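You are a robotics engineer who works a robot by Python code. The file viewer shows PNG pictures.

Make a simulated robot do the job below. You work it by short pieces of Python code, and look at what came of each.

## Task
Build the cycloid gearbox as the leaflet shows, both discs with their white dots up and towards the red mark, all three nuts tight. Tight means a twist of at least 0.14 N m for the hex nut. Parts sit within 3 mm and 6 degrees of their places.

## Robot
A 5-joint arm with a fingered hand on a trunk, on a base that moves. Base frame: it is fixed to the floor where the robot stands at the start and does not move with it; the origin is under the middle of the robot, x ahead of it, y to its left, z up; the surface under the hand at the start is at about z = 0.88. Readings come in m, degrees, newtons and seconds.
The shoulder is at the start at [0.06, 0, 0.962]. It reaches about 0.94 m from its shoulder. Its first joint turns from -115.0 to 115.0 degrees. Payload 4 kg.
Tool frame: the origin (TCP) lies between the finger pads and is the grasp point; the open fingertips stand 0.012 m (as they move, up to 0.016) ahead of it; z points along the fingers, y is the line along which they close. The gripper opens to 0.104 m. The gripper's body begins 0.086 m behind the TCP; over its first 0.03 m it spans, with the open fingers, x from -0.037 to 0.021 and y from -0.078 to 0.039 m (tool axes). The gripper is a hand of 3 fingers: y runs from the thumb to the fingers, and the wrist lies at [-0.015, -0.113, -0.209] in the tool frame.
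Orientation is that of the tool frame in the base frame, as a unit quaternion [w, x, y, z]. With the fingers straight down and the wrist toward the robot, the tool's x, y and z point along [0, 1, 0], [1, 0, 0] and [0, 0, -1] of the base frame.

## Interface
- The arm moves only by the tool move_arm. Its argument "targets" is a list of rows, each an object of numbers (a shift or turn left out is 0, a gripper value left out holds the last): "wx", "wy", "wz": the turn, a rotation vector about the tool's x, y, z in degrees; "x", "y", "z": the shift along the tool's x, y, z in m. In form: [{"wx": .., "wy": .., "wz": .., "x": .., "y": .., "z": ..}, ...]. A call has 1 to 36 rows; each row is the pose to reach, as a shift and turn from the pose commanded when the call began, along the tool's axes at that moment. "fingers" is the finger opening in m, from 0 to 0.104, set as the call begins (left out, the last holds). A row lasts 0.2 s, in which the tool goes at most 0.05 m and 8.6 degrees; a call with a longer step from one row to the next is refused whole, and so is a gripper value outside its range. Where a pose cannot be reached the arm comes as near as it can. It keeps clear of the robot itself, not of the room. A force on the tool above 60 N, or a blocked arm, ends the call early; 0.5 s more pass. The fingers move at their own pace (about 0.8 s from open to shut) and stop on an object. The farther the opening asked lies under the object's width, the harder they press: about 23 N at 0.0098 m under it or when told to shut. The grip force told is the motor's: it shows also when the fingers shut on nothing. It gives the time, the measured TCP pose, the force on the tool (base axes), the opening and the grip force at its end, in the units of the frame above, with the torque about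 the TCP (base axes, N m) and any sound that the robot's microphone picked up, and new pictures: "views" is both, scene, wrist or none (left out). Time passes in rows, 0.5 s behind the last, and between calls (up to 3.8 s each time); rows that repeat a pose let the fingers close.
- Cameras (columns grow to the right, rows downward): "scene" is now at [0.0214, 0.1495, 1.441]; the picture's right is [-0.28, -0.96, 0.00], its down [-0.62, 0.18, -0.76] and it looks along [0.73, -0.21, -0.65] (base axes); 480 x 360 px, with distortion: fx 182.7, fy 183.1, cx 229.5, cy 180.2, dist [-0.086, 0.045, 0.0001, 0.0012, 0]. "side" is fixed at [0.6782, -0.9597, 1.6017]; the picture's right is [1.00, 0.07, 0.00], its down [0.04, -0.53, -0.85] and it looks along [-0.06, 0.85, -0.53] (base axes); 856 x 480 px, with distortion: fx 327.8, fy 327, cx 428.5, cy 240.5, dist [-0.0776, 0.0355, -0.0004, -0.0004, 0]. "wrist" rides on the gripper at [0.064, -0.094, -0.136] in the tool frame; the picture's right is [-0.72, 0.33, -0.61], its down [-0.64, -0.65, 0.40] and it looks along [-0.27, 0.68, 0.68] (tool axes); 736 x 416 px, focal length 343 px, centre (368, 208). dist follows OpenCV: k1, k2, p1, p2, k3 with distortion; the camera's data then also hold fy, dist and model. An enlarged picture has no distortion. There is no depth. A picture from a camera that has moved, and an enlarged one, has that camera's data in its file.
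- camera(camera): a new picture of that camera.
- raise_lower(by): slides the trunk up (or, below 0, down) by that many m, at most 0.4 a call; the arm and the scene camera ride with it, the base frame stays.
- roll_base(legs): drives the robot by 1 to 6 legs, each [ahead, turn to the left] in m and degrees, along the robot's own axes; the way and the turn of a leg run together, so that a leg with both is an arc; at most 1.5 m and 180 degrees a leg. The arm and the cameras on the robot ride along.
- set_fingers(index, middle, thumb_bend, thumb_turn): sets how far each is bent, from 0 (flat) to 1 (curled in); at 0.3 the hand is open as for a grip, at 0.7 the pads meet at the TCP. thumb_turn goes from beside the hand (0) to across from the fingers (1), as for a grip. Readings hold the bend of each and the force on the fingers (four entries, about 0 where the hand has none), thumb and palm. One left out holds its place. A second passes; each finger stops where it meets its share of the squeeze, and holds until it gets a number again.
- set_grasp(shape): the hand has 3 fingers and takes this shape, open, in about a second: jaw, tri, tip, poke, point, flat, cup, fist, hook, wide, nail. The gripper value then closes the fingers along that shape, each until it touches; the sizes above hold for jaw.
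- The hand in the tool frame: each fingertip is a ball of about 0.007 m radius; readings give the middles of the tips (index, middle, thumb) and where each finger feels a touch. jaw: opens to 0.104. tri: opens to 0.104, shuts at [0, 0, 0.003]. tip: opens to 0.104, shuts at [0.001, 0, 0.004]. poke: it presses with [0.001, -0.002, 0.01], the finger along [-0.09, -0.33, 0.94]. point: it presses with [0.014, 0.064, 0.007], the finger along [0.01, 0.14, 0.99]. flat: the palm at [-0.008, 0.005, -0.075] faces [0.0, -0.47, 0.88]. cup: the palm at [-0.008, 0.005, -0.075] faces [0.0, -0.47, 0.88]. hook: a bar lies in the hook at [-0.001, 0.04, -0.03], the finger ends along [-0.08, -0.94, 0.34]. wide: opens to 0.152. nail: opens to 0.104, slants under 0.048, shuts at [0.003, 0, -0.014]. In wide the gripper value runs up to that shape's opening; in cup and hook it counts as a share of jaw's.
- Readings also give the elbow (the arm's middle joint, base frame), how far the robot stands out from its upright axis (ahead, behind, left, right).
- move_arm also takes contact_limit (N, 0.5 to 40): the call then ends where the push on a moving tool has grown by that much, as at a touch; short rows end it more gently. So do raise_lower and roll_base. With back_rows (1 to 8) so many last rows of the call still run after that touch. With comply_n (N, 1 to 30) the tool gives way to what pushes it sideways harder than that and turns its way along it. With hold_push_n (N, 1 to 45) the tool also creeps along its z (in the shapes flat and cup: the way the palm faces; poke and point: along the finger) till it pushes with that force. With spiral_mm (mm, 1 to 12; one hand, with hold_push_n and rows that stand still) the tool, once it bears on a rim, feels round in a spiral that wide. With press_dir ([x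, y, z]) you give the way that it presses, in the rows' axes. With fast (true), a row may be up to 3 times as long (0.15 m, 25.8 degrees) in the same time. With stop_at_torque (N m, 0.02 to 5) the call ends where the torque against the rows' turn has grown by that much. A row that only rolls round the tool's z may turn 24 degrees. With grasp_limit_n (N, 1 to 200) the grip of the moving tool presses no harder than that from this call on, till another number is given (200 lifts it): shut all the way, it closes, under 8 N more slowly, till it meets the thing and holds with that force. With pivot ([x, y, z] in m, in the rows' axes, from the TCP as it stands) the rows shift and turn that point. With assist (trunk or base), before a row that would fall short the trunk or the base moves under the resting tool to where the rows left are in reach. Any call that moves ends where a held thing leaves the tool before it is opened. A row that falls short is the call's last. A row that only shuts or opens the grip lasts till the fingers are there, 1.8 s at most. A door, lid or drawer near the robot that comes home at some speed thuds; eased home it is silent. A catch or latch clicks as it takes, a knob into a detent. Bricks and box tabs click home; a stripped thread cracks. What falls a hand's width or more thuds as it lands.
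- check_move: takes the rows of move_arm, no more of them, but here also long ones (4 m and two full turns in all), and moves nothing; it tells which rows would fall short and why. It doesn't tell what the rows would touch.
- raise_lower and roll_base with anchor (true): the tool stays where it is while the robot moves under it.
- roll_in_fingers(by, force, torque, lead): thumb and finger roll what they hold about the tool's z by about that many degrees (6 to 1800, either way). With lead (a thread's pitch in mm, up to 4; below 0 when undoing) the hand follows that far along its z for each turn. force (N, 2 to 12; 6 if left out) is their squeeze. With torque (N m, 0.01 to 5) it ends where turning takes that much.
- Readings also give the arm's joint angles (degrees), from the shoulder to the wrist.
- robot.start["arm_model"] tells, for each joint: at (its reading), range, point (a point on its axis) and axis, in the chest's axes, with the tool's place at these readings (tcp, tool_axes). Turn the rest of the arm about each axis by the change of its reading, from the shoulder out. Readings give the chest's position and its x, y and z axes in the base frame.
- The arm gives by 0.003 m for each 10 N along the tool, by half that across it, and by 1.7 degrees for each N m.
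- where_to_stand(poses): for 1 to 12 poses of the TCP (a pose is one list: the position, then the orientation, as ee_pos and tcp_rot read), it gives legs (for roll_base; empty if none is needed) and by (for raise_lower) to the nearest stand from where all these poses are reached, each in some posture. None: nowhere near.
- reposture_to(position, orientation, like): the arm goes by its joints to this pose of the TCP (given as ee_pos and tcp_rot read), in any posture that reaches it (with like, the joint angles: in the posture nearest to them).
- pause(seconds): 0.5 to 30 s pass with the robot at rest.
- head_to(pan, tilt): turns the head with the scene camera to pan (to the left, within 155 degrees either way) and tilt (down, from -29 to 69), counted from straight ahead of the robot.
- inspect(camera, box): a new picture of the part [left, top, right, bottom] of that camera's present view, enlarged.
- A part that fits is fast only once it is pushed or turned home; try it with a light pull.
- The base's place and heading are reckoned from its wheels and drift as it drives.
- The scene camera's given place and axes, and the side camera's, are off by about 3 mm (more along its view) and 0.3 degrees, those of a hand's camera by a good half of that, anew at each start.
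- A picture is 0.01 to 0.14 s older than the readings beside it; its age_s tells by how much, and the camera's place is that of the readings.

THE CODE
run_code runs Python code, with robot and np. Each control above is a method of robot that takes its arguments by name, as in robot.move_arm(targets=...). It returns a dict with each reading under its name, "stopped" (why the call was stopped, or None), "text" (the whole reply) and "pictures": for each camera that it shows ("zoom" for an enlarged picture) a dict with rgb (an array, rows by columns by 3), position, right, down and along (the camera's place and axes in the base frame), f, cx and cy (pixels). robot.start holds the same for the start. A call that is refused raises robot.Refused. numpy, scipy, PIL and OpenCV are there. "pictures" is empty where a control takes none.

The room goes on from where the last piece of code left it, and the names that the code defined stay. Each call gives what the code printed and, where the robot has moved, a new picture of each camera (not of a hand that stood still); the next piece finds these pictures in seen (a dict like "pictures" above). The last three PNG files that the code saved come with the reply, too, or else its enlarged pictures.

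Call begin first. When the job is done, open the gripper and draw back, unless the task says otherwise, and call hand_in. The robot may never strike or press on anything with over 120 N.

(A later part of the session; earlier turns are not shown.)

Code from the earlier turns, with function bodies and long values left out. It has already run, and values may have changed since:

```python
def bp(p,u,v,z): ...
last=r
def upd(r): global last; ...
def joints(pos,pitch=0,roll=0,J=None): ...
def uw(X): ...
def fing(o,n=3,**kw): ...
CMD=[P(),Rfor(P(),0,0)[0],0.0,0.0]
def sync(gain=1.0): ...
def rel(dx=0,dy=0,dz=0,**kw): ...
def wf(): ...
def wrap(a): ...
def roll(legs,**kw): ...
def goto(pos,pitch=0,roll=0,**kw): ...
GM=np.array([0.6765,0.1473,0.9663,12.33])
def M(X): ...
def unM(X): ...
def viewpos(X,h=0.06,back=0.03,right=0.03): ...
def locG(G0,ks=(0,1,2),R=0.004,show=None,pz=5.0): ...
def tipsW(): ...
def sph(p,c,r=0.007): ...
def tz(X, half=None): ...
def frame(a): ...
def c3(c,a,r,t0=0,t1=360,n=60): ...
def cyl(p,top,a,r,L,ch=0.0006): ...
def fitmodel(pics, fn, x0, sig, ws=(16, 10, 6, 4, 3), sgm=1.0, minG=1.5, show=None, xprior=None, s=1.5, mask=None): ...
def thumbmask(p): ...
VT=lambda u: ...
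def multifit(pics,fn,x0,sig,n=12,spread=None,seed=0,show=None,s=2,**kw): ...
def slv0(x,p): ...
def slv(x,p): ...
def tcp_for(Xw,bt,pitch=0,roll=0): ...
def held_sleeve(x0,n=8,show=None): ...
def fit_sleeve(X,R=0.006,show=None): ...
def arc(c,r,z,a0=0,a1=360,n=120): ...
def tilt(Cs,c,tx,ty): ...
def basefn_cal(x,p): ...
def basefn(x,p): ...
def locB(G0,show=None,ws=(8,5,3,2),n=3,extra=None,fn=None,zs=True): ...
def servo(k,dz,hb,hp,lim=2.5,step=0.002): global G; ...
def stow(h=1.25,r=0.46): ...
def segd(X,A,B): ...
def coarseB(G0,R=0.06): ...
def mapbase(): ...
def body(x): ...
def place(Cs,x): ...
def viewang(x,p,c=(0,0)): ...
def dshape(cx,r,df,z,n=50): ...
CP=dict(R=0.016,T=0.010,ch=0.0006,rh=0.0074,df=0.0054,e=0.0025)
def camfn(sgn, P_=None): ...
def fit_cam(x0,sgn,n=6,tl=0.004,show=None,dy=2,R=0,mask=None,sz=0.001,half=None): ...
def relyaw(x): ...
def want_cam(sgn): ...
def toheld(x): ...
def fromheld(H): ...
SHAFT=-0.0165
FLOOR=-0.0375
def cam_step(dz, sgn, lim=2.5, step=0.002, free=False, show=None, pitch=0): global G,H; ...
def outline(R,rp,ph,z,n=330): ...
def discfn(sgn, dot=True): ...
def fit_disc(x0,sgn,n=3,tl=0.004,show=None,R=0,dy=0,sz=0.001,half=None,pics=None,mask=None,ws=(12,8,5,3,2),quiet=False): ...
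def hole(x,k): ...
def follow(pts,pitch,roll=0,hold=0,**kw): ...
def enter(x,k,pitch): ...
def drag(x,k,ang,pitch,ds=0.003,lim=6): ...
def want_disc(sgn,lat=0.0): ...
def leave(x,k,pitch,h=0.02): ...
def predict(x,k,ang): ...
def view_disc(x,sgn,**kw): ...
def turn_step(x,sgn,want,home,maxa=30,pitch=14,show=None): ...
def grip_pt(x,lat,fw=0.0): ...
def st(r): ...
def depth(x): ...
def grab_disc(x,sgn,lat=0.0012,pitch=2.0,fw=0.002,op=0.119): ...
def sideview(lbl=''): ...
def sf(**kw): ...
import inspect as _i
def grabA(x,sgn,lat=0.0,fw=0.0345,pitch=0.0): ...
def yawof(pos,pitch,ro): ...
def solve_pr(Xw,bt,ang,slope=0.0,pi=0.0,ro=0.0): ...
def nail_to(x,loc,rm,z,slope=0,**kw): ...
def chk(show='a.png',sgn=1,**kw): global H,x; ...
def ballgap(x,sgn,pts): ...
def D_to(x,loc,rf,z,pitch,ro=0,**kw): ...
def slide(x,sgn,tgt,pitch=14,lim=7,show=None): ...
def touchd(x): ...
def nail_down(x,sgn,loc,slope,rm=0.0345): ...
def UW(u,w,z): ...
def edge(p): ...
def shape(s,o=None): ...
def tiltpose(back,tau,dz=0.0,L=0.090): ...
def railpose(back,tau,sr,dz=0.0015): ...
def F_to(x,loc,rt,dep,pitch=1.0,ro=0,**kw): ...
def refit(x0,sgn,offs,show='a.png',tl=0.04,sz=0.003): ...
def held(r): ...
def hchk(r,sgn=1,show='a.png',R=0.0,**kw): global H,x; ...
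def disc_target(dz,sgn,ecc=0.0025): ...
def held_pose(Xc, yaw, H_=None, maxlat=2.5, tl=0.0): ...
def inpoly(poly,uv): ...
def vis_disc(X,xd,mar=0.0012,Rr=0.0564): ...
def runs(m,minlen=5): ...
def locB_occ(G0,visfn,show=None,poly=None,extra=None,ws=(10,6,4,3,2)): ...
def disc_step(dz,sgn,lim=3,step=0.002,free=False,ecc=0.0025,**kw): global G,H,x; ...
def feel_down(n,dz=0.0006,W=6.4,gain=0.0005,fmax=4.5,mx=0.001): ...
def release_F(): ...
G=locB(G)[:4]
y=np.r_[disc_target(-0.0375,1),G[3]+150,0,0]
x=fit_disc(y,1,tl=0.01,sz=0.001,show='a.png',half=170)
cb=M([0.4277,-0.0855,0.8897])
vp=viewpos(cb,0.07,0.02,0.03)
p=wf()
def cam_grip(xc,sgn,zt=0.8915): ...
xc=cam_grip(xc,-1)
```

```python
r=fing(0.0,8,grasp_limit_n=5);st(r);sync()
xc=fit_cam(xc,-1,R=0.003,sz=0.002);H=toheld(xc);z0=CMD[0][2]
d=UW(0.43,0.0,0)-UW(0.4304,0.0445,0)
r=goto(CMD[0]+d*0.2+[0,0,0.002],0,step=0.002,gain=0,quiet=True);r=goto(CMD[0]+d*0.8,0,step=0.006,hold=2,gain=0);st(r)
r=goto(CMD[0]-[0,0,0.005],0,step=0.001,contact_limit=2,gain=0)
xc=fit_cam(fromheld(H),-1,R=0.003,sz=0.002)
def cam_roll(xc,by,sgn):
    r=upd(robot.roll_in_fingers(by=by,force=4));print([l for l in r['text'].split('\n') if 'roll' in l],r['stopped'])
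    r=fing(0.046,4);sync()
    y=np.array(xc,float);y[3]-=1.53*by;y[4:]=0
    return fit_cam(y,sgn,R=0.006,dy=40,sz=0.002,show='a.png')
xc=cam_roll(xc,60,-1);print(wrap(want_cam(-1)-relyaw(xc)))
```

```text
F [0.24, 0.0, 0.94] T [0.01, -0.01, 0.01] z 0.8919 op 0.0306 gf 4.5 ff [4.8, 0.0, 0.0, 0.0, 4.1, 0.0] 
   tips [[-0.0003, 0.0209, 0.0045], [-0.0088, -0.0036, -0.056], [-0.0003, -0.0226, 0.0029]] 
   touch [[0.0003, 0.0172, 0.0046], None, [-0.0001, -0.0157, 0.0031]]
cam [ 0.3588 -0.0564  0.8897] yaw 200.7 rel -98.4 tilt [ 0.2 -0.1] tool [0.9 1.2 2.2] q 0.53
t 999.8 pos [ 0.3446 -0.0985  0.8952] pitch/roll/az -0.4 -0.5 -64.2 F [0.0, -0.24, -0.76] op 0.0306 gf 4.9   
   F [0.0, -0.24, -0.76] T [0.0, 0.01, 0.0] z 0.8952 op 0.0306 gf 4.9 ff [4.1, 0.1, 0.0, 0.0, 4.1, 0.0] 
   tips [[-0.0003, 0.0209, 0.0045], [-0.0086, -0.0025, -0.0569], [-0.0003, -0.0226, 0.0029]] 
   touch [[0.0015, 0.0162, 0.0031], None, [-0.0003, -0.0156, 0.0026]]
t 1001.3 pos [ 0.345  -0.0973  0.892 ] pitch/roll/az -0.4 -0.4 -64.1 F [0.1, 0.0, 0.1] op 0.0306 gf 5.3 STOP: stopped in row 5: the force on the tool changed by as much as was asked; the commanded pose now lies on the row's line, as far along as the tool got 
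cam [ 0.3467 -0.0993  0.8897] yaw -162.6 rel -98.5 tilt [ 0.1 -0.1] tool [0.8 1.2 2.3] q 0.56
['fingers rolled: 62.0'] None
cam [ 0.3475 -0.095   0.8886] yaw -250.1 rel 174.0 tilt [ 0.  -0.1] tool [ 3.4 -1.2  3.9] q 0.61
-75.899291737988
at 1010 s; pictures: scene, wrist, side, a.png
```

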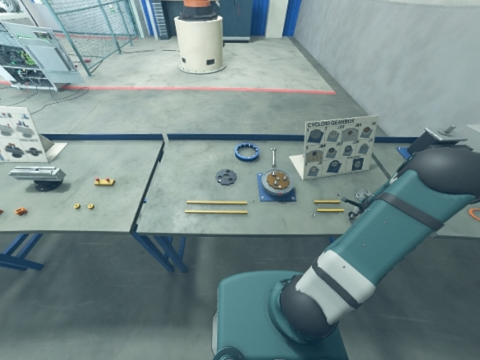

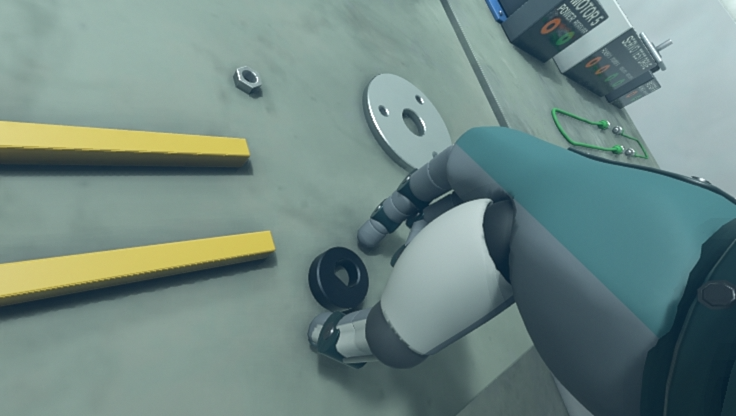

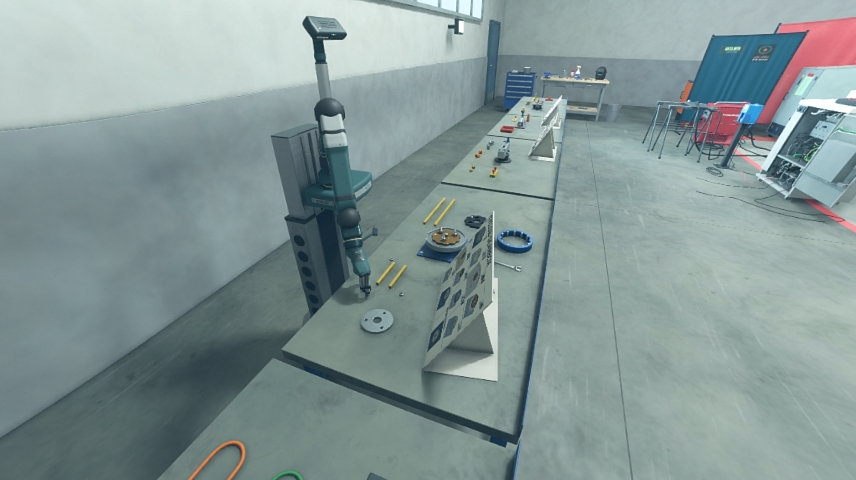

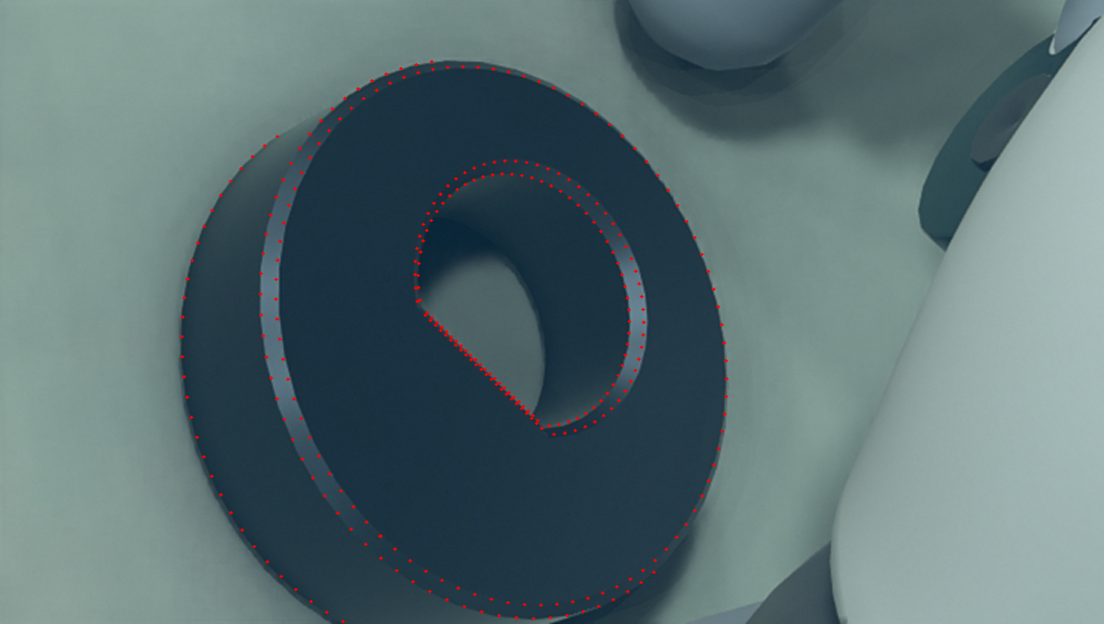

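```python
def cam_recentre(xc,sgn):
    tb=np.array([0.0003,0.0003,0.0])
    rel(0,0,0.002,step=0.002,quiet=True,gain=0)
    goto(tcp_for([xc[0],xc[1],CMD[0][2]],tb),0,hold=2,gain=0,quiet=True,step=0.002)
    xc=fit_cam(xc,sgn,R=0.003,sz=0.002)
    r=goto(tcp_for([xc[0],xc[1],0.887],tb),0,gain=0,step=0.001,contact_limit=2,quiet=True);sync()
    r=fing(0.0,8,grasp_limit_n=5);sync()
    return fit_cam(xc,sgn,R=0.003,sz=0.002,dy=5,show='a.png')
xc=cam_recentre(xc,-1);need=wrap(want_cam(-1)-relyaw(xc));print(need)
xc=cam_roll(xc,-need/1.47,-1);print(wrap(want_cam(-1)-relyaw(xc)))
xc=cam_recentre(xc,-1);need=wrap(want_cam(-1)-relyaw(xc));print(need);st(last)
```

```text
cam [ 0.3474 -0.0957  0.8897] yaw -250.0 rel 173.8 tilt [ 0.  -0.1] tool [-0.1  0.9  4.8] q 0.63
cam [ 0.3487 -0.0967  0.89  ] yaw -248.1 rel 175.6 tilt [ 0.1 -0.2] tool [0.1 1.6 3. ] q 0.54
-77.82154686894404
['fingers rolled: 55.0'] None
cam [ 0.3494 -0.0955  0.8894] yaw -328.9 rel 94.9 tilt [ 0.  -0.1] tool [1.3 0.8 3.6] q 0.62
3.0639253219216585
cam [ 0.3494 -0.0951  0.8895] yaw -328.9 rel 94.8 tilt [-0.  -0.1] tool [ 0.4 -0.   5.5] q 0.62
cam [ 0.3502 -0.096   0.8884] yaw -329.1 rel 94.5 tilt [ 0.  -0.2] tool [0.3 0.3 3.3] q 0.59
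3.3025895864010977
   F [0.24, -0.12, 1.5] T [0.02, 0.0, 0.0] z 0.8917 op 0.0266 gf 5.6 ff [5.6, 0.0, 0.1, 0.1, 5.1, 0.1] 
   tips [[-0.0003, 0.0196, 0.0042], [-0.0078, -0.004, -0.0558], [-0.0005, -0.0233, 0.0026]] 
   touch [[-0.0007, 0.0161, 0.0043], None, [0.0018, -0.0167, 0.0026]]
at 1028 s; pictures: scene, wrist, side, a.png
```

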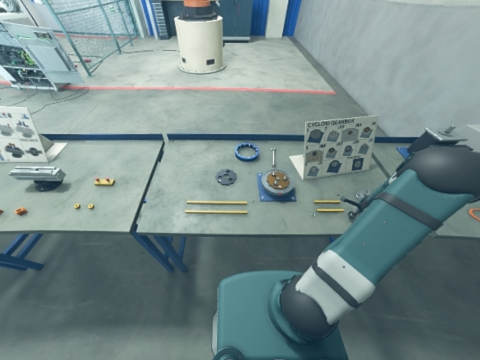

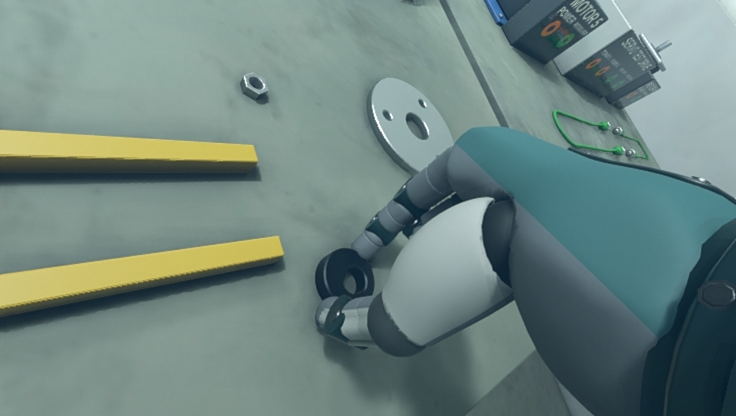

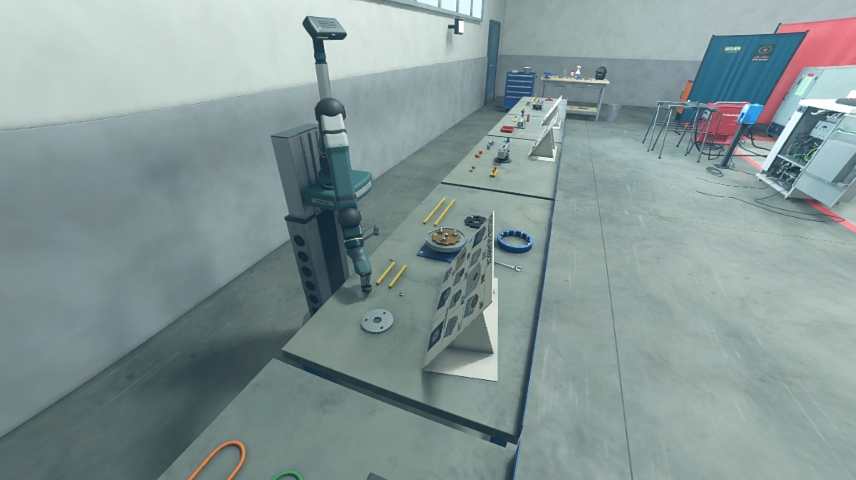

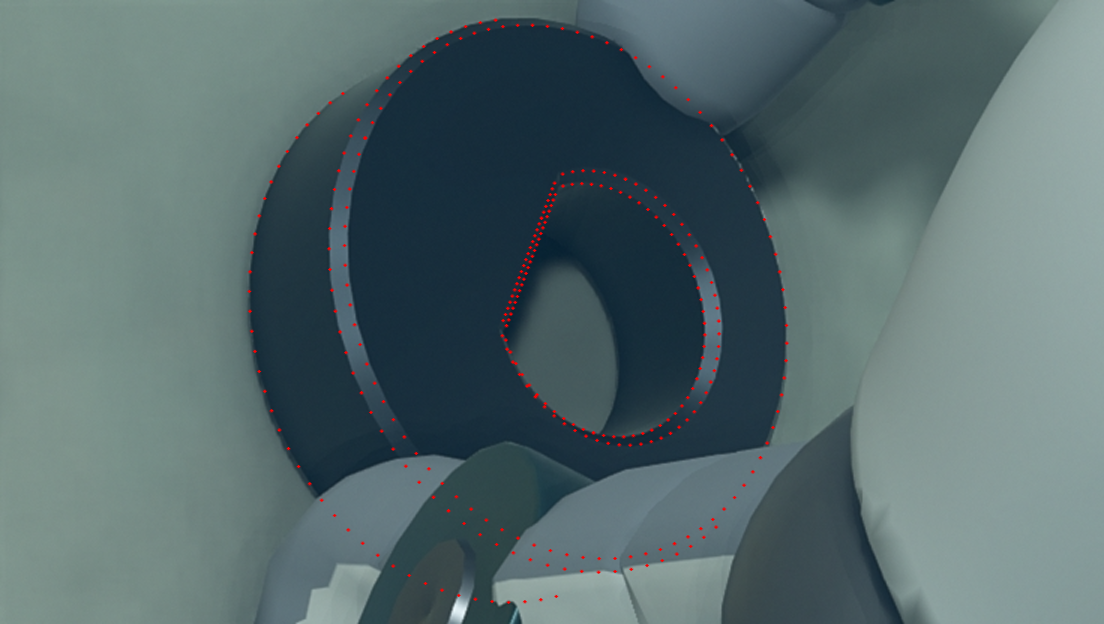

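```python
r=fing(0.046,5);xc=fit_cam(xc,-1,R=0.003,sz=0.002)
xcM=np.r_[unM(xc[:3]),xc[3]-(G[3]-GM[3]),0,0]
r=rel(0,0,0.03,step=0.005,quiet=True);stow(1.25,0.46)
def sidestep(dw,du=0.0,ang=35.0):
    L=abs(dw)/2/np.sin(np.radians(ang));s=np.sign(dw);h=mapbase()[1];k=du/2/np.cos(np.radians(ang))
    return roll([[0,s*ang-h],[L+k,0],[0,-2*s*ang],[-(L-k),0],[0,s*ang]])
print(mapbase());sidestep(-0.097);print(mapbase())
goto(viewpos(G[:3],0.12,0.04,0.05),0,hold=1,gain=0)
G=coarseB(G,0.03);print(G);G=locB(G,show='a.png')[:4];print(G,mapbase(),want_disc(-1),want_cam(-1))
```

```text
cam [ 0.3502 -0.0963  0.8884] yaw -329.8 rel 93.8 tilt [-0.  -0.2] tool [0.2 0.5 3.3] q 0.61
t 1037.2 pos [0.5419 0.2936 1.2479] pitch/roll/az 0.1 -0.1 -14.4 F [0.6, -0.2, -0.7] op 0.046 gf 0.1   
(array([-0.0028,  0.4064]), np.float64(0.8378491843999996))
base uw [-0.0866  0.2982] head rel 4.3 odo [0.0067, 0.3116, -13.4]  
(array([-0.0021,  0.3063]), np.float64(1.84677137184363))
t 1047.3 pos [0.5471 0.1488 1.0882] pitch/roll/az 0.3 -0.3 -18.8 F [-0.2, 0.5, 0.1] op 0.046 gf 0.1   
coarse score 0.90 red 112
[ 0.6003  0.1978  0.9663 15.6338]
[ 0.6011  0.1976  0.9656 15.8013] (array([-0.0029,  0.3094]), np.float64(0.8665525307571045)) 177.60890841951505 87.60890841951505
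at 1047 s; pictures: scene, wrist, side, a.png
```

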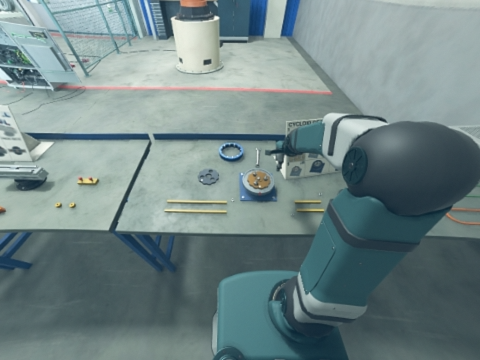

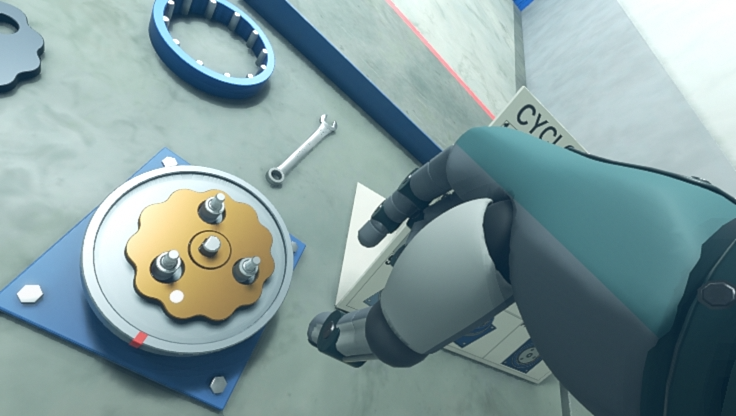

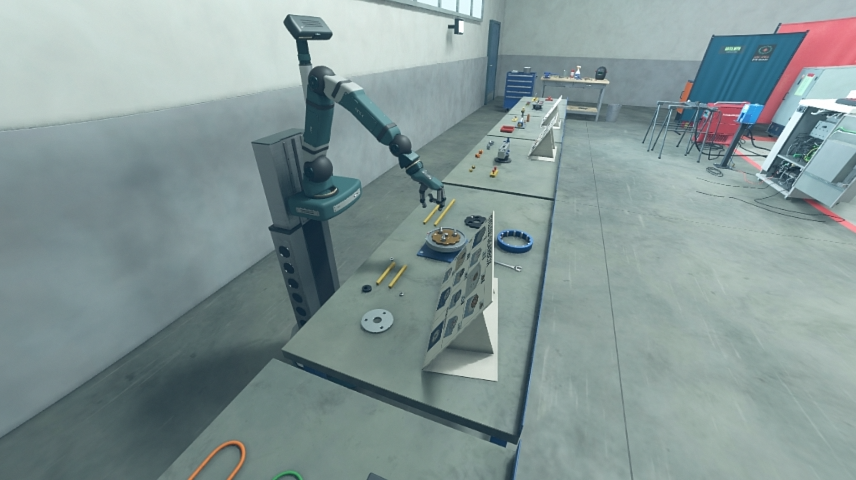

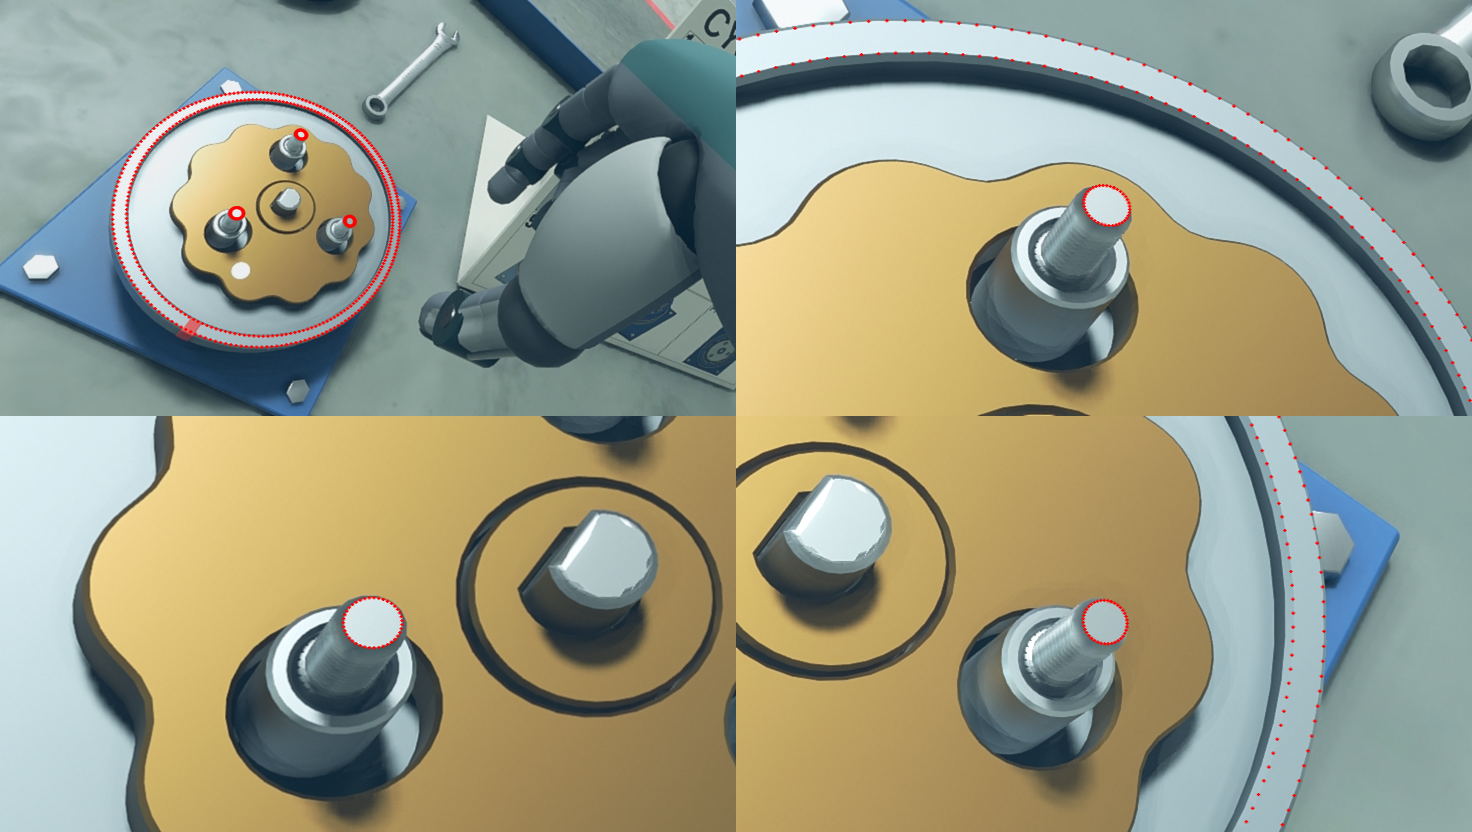

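```python
xc=np.r_[M(xcM[:3]),xcM[3]+G[3]-GM[3],0,0];xc[2]=0.8895
goto([xc[0],xc[1],1.05],0,quiet=True);goto([xc[0],xc[1],0.94],0,quiet=True,hold=1,gain=0)
xc=fit_cam(xc,-1,R=0.012,dy=20)
xc=cam_grip(xc,-1);sync()
r=fing(0.0,8,grasp_limit_n=5);st(r);sync()
xc=fit_cam(xc,-1,R=0.003,sz=0.002,dy=5,show='a.png');H=toheld(xc);print(wrap(want_cam(-1)-relyaw(xc)))
r=rel(0,0,0.012,step=0.003,hold=2,quiet=True,gain=0);st(r)
xc=fit_cam(fromheld(H),-1,tl=0.05,sz=0.002,dy=3,show='a.png');H=toheld(xc);print(wrap(want_cam(-1)-relyaw(xc)))
```

```text
cam [ 0.3562 -0.092   0.8879] yaw -330.0 rel 85.0 tilt [ 0.1 -0.1] tool [-0.4 -1.6 52.1] q 0.66
cam [ 0.3557 -0.0916  0.888 ] yaw -329.0 rel 86.1 tilt [ 0.1 -0.1] tool [ 0.8 -0.7 27. ] q 0.59
cam [ 0.3551 -0.0911  0.8876] yaw -329.2 rel 85.9 tilt [ 0.1 -0.1] tool [ 0.7 -0.7 14.4] q 0.61
t 1056.4 pos [ 0.3541 -0.0921  0.8925] pitch/roll/az 0.0 0.0 -55.2 F [0.2, -0.2, 0.4] op 0.0461 gf 0.2 STOP: stopped in row 9: the force on the tool changed by as much as was asked; the commanded pose now lies on the row's line, as far along as the tool got 
   F [0.2, -0.2, 0.4] T [0.04, -0.01, 0.01] z 0.8925 op 0.0461 gf 0.2 ff [0.0, 0.0, 0.0, 0.1, 0.5, 0.0] 
   tips [[-0.0004, 0.0295, 0.0047], [-0.0091, -0.004, -0.0472], [0.0003, -0.0315, 0.0035]] 
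   touch [None, None, [0.0035, -0.0347, 0.0118]]
cam [ 0.3561 -0.0912  0.8891] yaw -328.8 rel 86.3 tilt [ 0.1 -0.1] tool [1.7 0.4 3.4] q 0.66
   F [-0.13, 0.43, 1.17] T [-0.04, -0.04, 0.02] z 0.8927 op 0.0285 gf 4.8 ff [5.8, 0.1, 0.0, 0.1, 4.8, 0.1] 
   tips [[-0.0004, 0.0212, 0.0043], [-0.0081, -0.0032, -0.0535], [-0.0001, -0.0212, 0.0026]] 
   touch [[0.0012, 0.0166, 0.0053], None, [0.0001, -0.0162, 0.0021]]
cam [ 0.3566 -0.0923  0.8895] yaw -327.7 rel 87.5 tilt [ 0.2 -0.1] tool [1.9 1.7 3.2] q 0.58
0.35534878575668927
   F [0.31, 0.21, -0.38] T [-0.01, 0.0, 0.0] z 0.9051 op 0.0284 gf 5.6 ff [4.1, 0.1, 0.1, 0.0, 4.1, 0.1] 
   tips [[-0.0004, 0.0212, 0.0043], [-0.0087, -0.0028, -0.0564], [-0.0005, -0.0218, 0.0028]] 
   touch [[0.001, 0.0164, 0.004], None, [0.0001, -0.0159, 0.0025]]
cam [ 0.3564 -0.0922  0.9013] yaw 32.2 rel 87.4 tilt [0. 1.] tool [1.8 1.5 3.5] q 0.60
0.3835163384486009
at 1060 s; pictures: scene, wrist, side, a.png
```

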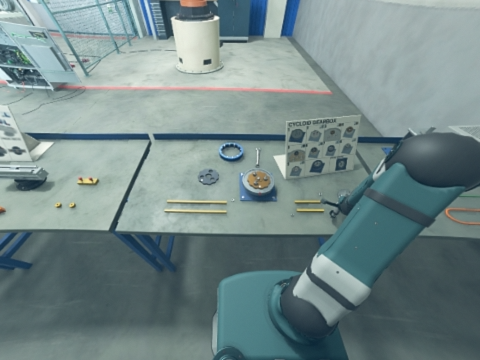

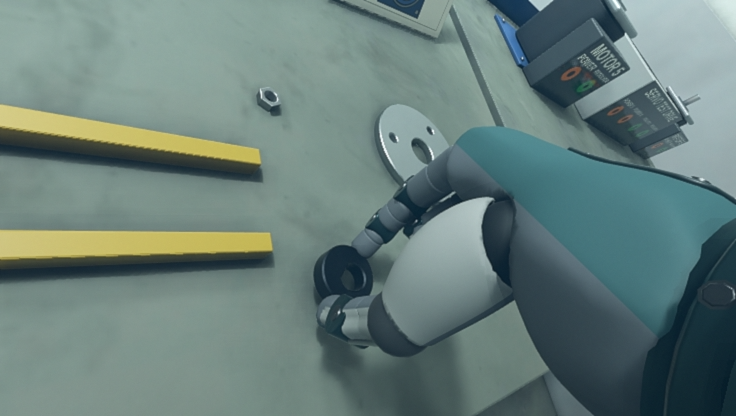

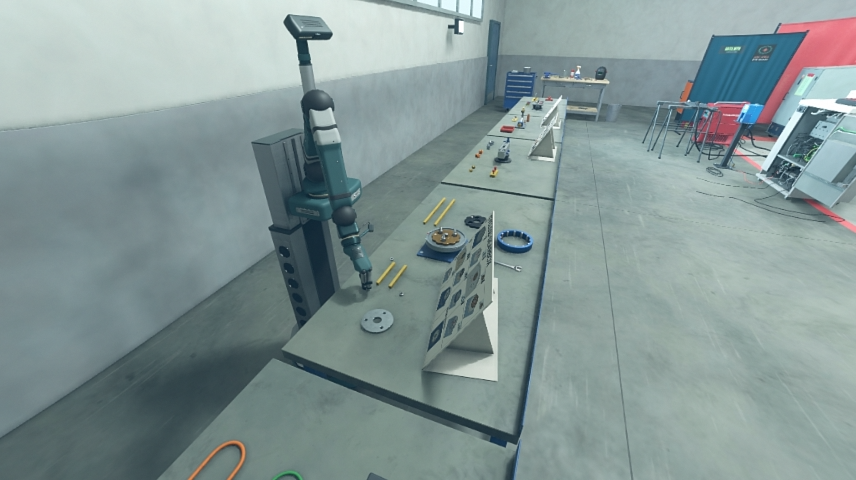

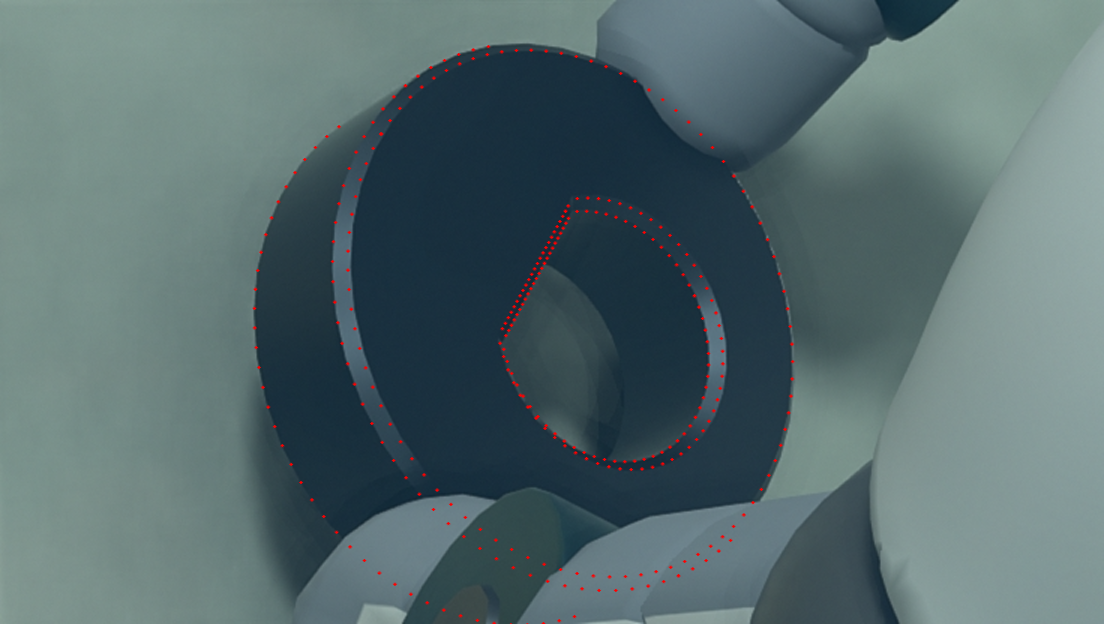

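```python
goto([CMD[0][0],CMD[0][1],1.0],0,step=0.015,quiet=True,gain=0)
goto(UW(0.48,0.30,1.0),0,step=0.02,astep=3,quiet=True,gain=0)
r=cam_step(0.018,-1,free=True)
r=cam_step(0.004,-1,free=True)
r=cam_step(-0.006,-1,show='a.png');st(r)
if not r['stopped']: r=cam_step(-0.0135,-1,show='a.png');st(r)
```

```text
cam [0.6022 0.2003 0.9933] yaw 75.2 rel 87.2 tilt [-0.9  0.5] tool [2.1 1.7 3.5] q 0.62
  > 0.018 off [ 2.84  0.62 16.72] dyaw -0.6 F [-0.1, 0.6, 0.0] 
cam [0.5994 0.2004 0.9805] yaw 73.0 rel 85.0 tilt [-0.4  0.1] tool [2.7 1.6 3.5] q 0.65
  > 0.004 off [-0.34  1.32  3.98] dyaw -2.8 F [0.2, -0.3, 0.1] 
cam [0.599  0.1985 0.9707] yaw 73.4 rel 85.7 tilt [-0.9  0.5] tool [2.  1.  3.4] q 0.65
  > -0.006 off [-1.   -1.59 -5.17] dyaw -2.3 F [-0.6, 0.2, -0.5] 
   F [-0.6, 0.2, -0.5] T [-0.01, 0.04, -0.03] z 0.9739 op 0.0253 gf 4.9 ff [4.2, 0.0, 0.0, 0.0, 4.2, 0.0] 
   tips [[-0.0004, 0.0194, 0.0038], [-0.0087, -0.0028, -0.0564], [0.001, -0.0215, 0.0024]] 
   touch [[0.0002, 0.0159, 0.0039], None, [0.0003, -0.0157, 0.0031]]
cam [0.5998 0.2002 0.9625] yaw 73.6 rel 85.7 tilt [-0.8  0.7] tool [2.1 0.9 3.2] q 0.69
  > -0.0135 off [ -0.41   0.68 -13.7 ] dyaw -2.2 F [-0.3, 0.3, 0.1] 
   F [-0.3, 0.3, 0.1] T [0.0, 0.0, -0.05] z 0.966 op 0.0253 gf 5.2 ff [4.3, 0.0, 0.0, 0.1, 4.1, 0.1] 
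   tips [[-0.0004, 0.0194, 0.0038], [-0.0087, -0.0028, -0.0564], [0.001, -0.0215, 0.0024]] 
   touch [[0.0002, 0.0166, 0.0042], None, [0.0001, -0.016, 0.0028]]
at 1072 s; pictures: scene, wrist, side, a.png
```

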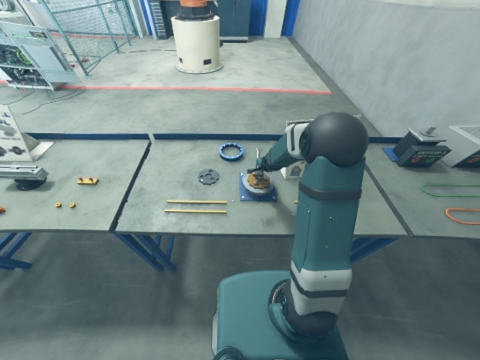

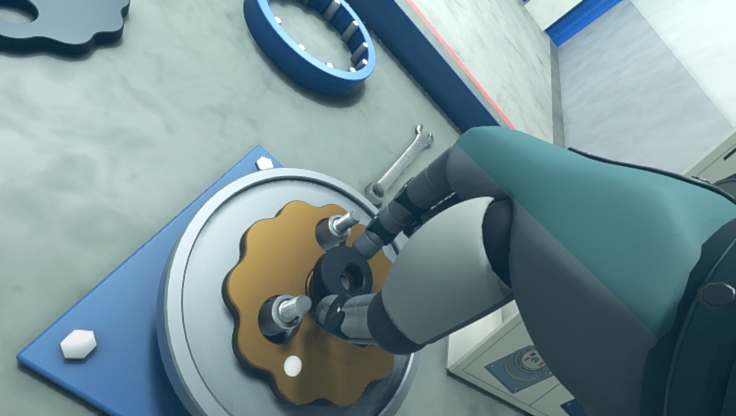

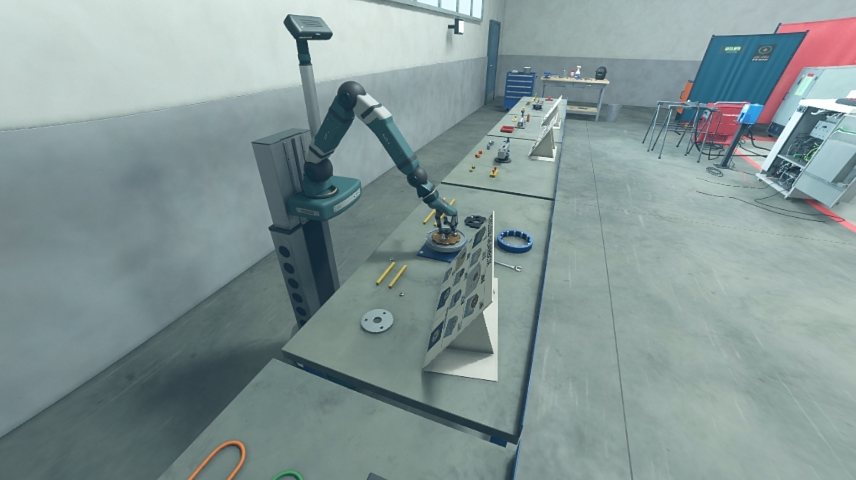

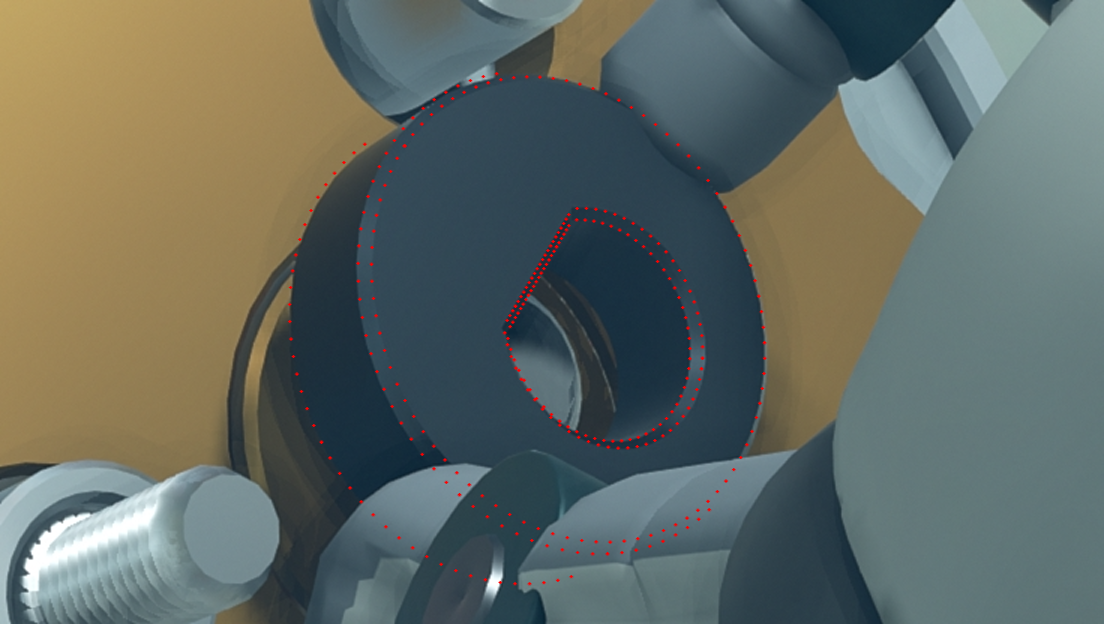

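```python
r=cam_step(-0.0152,-1,step=0.001,show='a.png')
r=cam_step(-0.0195,-1,step=0.0008,lim=2.2,show='a.png');r=upd(robot.pause(seconds=0.5));st(r)
```

```text
cam [0.6002 0.1991 0.9609] yaw 77.9 rel 90.0 tilt [-1.5  0.9] tool [1.6 0.9 3.3] q 0.66
  > -0.0152 off [ -0.17  -0.4  -15.63] dyaw 2.1 F [0.7, -0.1, -0.6] 
cam [0.6004 0.1998 0.9577] yaw 74.6 rel 86.7 tilt [-1.6  0.3] tool [2.1 0.9 3.6] q 0.66
  > -0.0195 off [  0.45   0.24 -18.78] dyaw -1.2 F [-0.9, 0.9, -1.3] STOP
   F [-0.83, -0.06, -0.57] T [0.01, 0.05, 0.0] z 0.9613 op 0.0263 gf 4.6 ff [4.2, 0.0, 0.0, 0.1, 4.8, 0.0] 
   tips [[0.0, 0.0204, 0.0045], [-0.0087, -0.0028, -0.0564], [0.0008, -0.0216, 0.0033]] 
   touch [[-0.0001, 0.0154, 0.0034], None, [-0.0001, -0.0157, 0.0029]]
at 1075 s; pictures: scene, wrist, side, a.png
```

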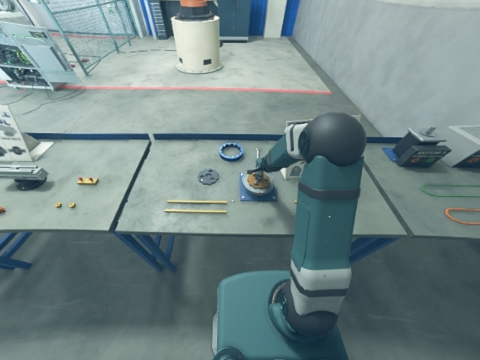

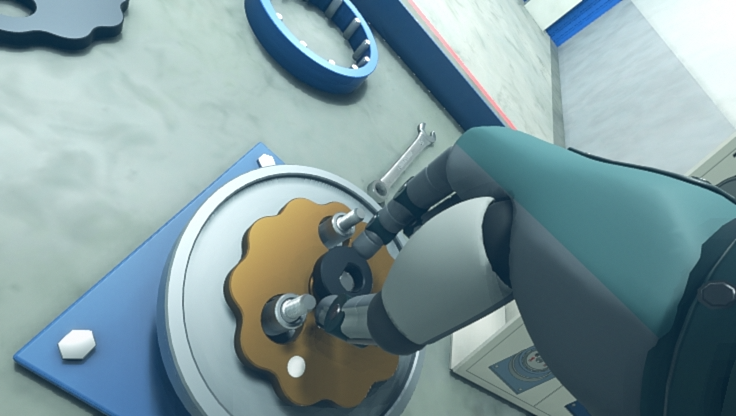

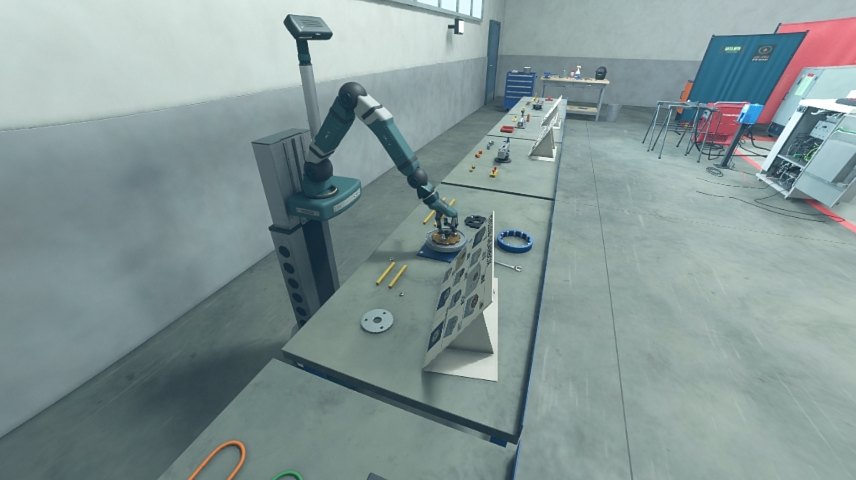

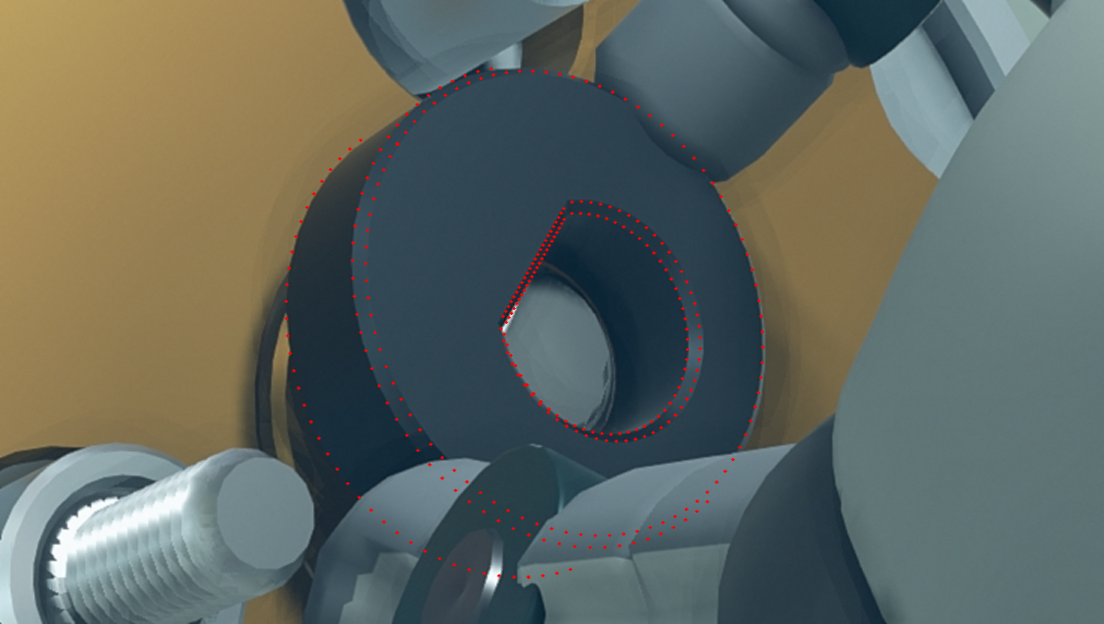

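```python
r=feel_down(9,dz=0.0009,W=0.55,fmax=2.0,mx=0.0005,gain=0.0004)
G=locB(G)[:4];x=fit_cam(fromheld(H),-1,tl=0.05,n=4,show='a.png',half=70);print((x[:3]-G[:3])*1e3);st(r)
```

```text
0 [-0.33 -0.02 -0.9 ] F [-0.51, 0.05, -0.4] T [0.0, 0.03, 0.0] z 0.9611 ff [4.3, 0.0, 0.0, 0.0, 4.8, 0.1] 
1 [-0.2   0.02 -0.9 ] F [0.16, -0.21, -0.4] T [0.01, 0.0, 0.01] z 0.9603 ff [4.7, 0.0, 0.0, 0.0, 4.5, 0.1] 
2 [ 0.   0.  -0.9] F [-0.02, -0.25, -0.6] T [0.01, 0.02, -0.01] z 0.9594 ff [4.9, 0.0, 0.0, 0.0, 4.7, 0.0] 
3 [ 0.   0.  -0.9] F [0.03, 0.19, -0.5] T [0.0, 0.0, -0.01] z 0.9591 ff [4.8, 0.0, 0.1, 0.0, 4.8, 0.1] 
4 [ 0.   0.  -0.9] F [0.17, 0.19, -0.5] T [-0.01, 0.04, -0.03] z 0.9561 ff [4.7, 0.0, 0.0, 0.0, 4.6, 0.0] 
5 [ 0.   0.  -0.9] F [-0.51, 0.06, -0.49] T [-0.02, 0.0, 0.02] z 0.9556 ff [4.4, 0.0, 0.0, 0.1, 4.5, 0.0] 
6 [-0.2   0.02 -0.9 ] F [-0.34, -0.55, -0.39] T [-0.04, -0.02, 0.01] z 0.9549 ff [4.4, 0.1, 0.0, 0.1, 4.5, 0.0] 
7 [-0.14 -0.22 -0.9 ] F [-0.2, -0.04, -0.45] T [0.01, -0.02, -0.02] z 0.9539 ff [4.5, 0.1, 0.0, 0.1, 4.5, 0.0] 
8 [ 0.   0.  -0.9] F [0.24, 0.02, -0.69] T [0.02, 0.01, 0.01] z 0.953 ff [4.8, 0.0, 0.1, 0.0, 4.6, 0.0] 
cam [0.6    0.1993 0.9492] yaw 75.5 rel 87.6 tilt [-2.1  0.5] tool [1.9 1.4 4. ] q 0.65
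[  0.5938   2.6754 -17.0099]
   F [0.24, 0.02, -0.69] T [0.02, 0.01, 0.01] z 0.953 op 0.0261 gf 5.2 ff [4.8, 0.0, 0.1, 0.0, 4.6, 0.0] 
   tips [[0.0, 0.0204, 0.0045], [-0.0087, -0.0028, -0.0564], [0.0, -0.0226, 0.0026]] 
   touch [[0.0015, 0.0157, 0.0039], None, [0.0004, -0.0158, 0.0029]]
at 1085 s; pictures: scene, wrist, side, a.png
```

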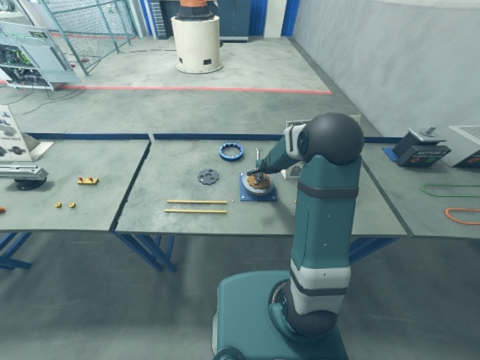

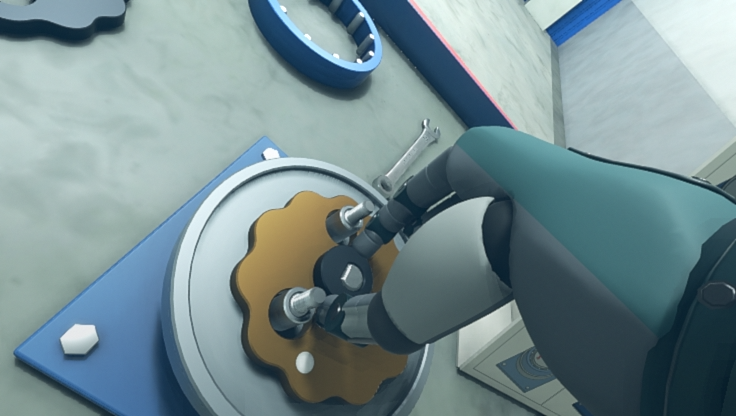

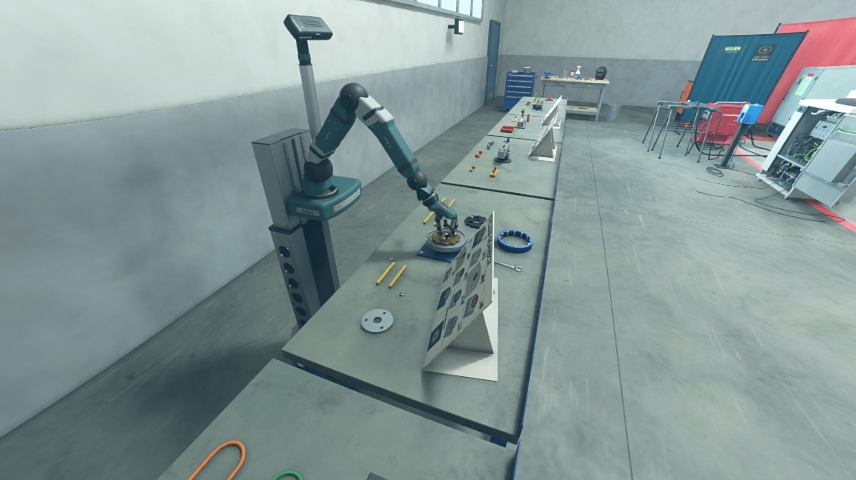

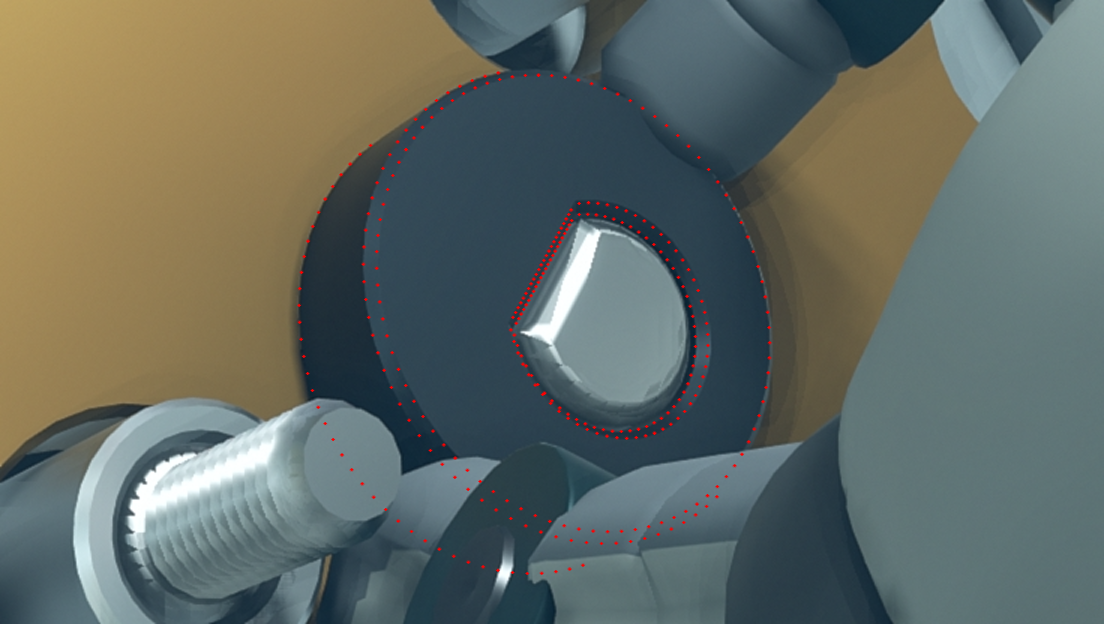

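```python
r=feel_down(2,dz=0.0007,W=0.55,fmax=1.0,mx=0.0003,gain=0.0003)
r=fing(0.036,5);st(r)
r=rel(0,0,0.03,step=0.003,contact_limit=3,gain=0);r=rel(0,0,0.04,step=0.015,quiet=True)
goto(viewpos(G[:3],0.06,0.02,0.035),0,hold=1,gain=0,quiet=True)
G=locB(G)[:4];y=np.r_[disc_target(-0.0278,-1),G[3]+60,0,0];x=fit_cam(y,-1,n=4,show='a.png',half=90);print((x[:3]-G[:3])*1e3,(x[:3]-y[:3])*1e3,wrap(x[3]-y[3]))
```

```text
0 [ 0.   0.  -0.7] F [0.33, 0.04, -0.18] T [-0.02, 0.0, 0.03] z 0.9525 ff [4.7, 0.0, 0.1, 0.0, 4.7, 0.0] 
1 [ 0.   0.  -0.7] F [-0.15, -0.11, 0.69] T [-0.02, 0.03, 0.0] z 0.9524 ff [4.7, 0.0, 0.0, 0.0, 5.0, 0.0] 
   F [-0.07, -0.27, 0.24] T [-0.01, 0.01, -0.02] z 0.9522 op 0.035 gf 0.0 ff [0.0, 0.0, 0.1, 0.0, 0.2, 0.1] 
   tips [[0.0, 0.0259, 0.004], [-0.0077, -0.004, -0.0544], [0.0003, -0.0275, 0.0031]] 
   touch None
t 1090.9 pos [0.5981 0.1974 0.9824] pitch/roll/az -0.1 0.1 -12.2 F [-0.3, 0.0, -0.8] op 0.035 gf 0.0   
cam [0.6001 0.1985 0.9498] yaw 74.7 rel 90.8 tilt [-0. -0.] tool [38.2 17.7 76.4] q 0.92
[  0.5878   2.4295 -17.9015] [-0.0329  0.0077  0.2985] -0.9004290131179573
at 1093 s; pictures: scene, wrist, side, a.png
```

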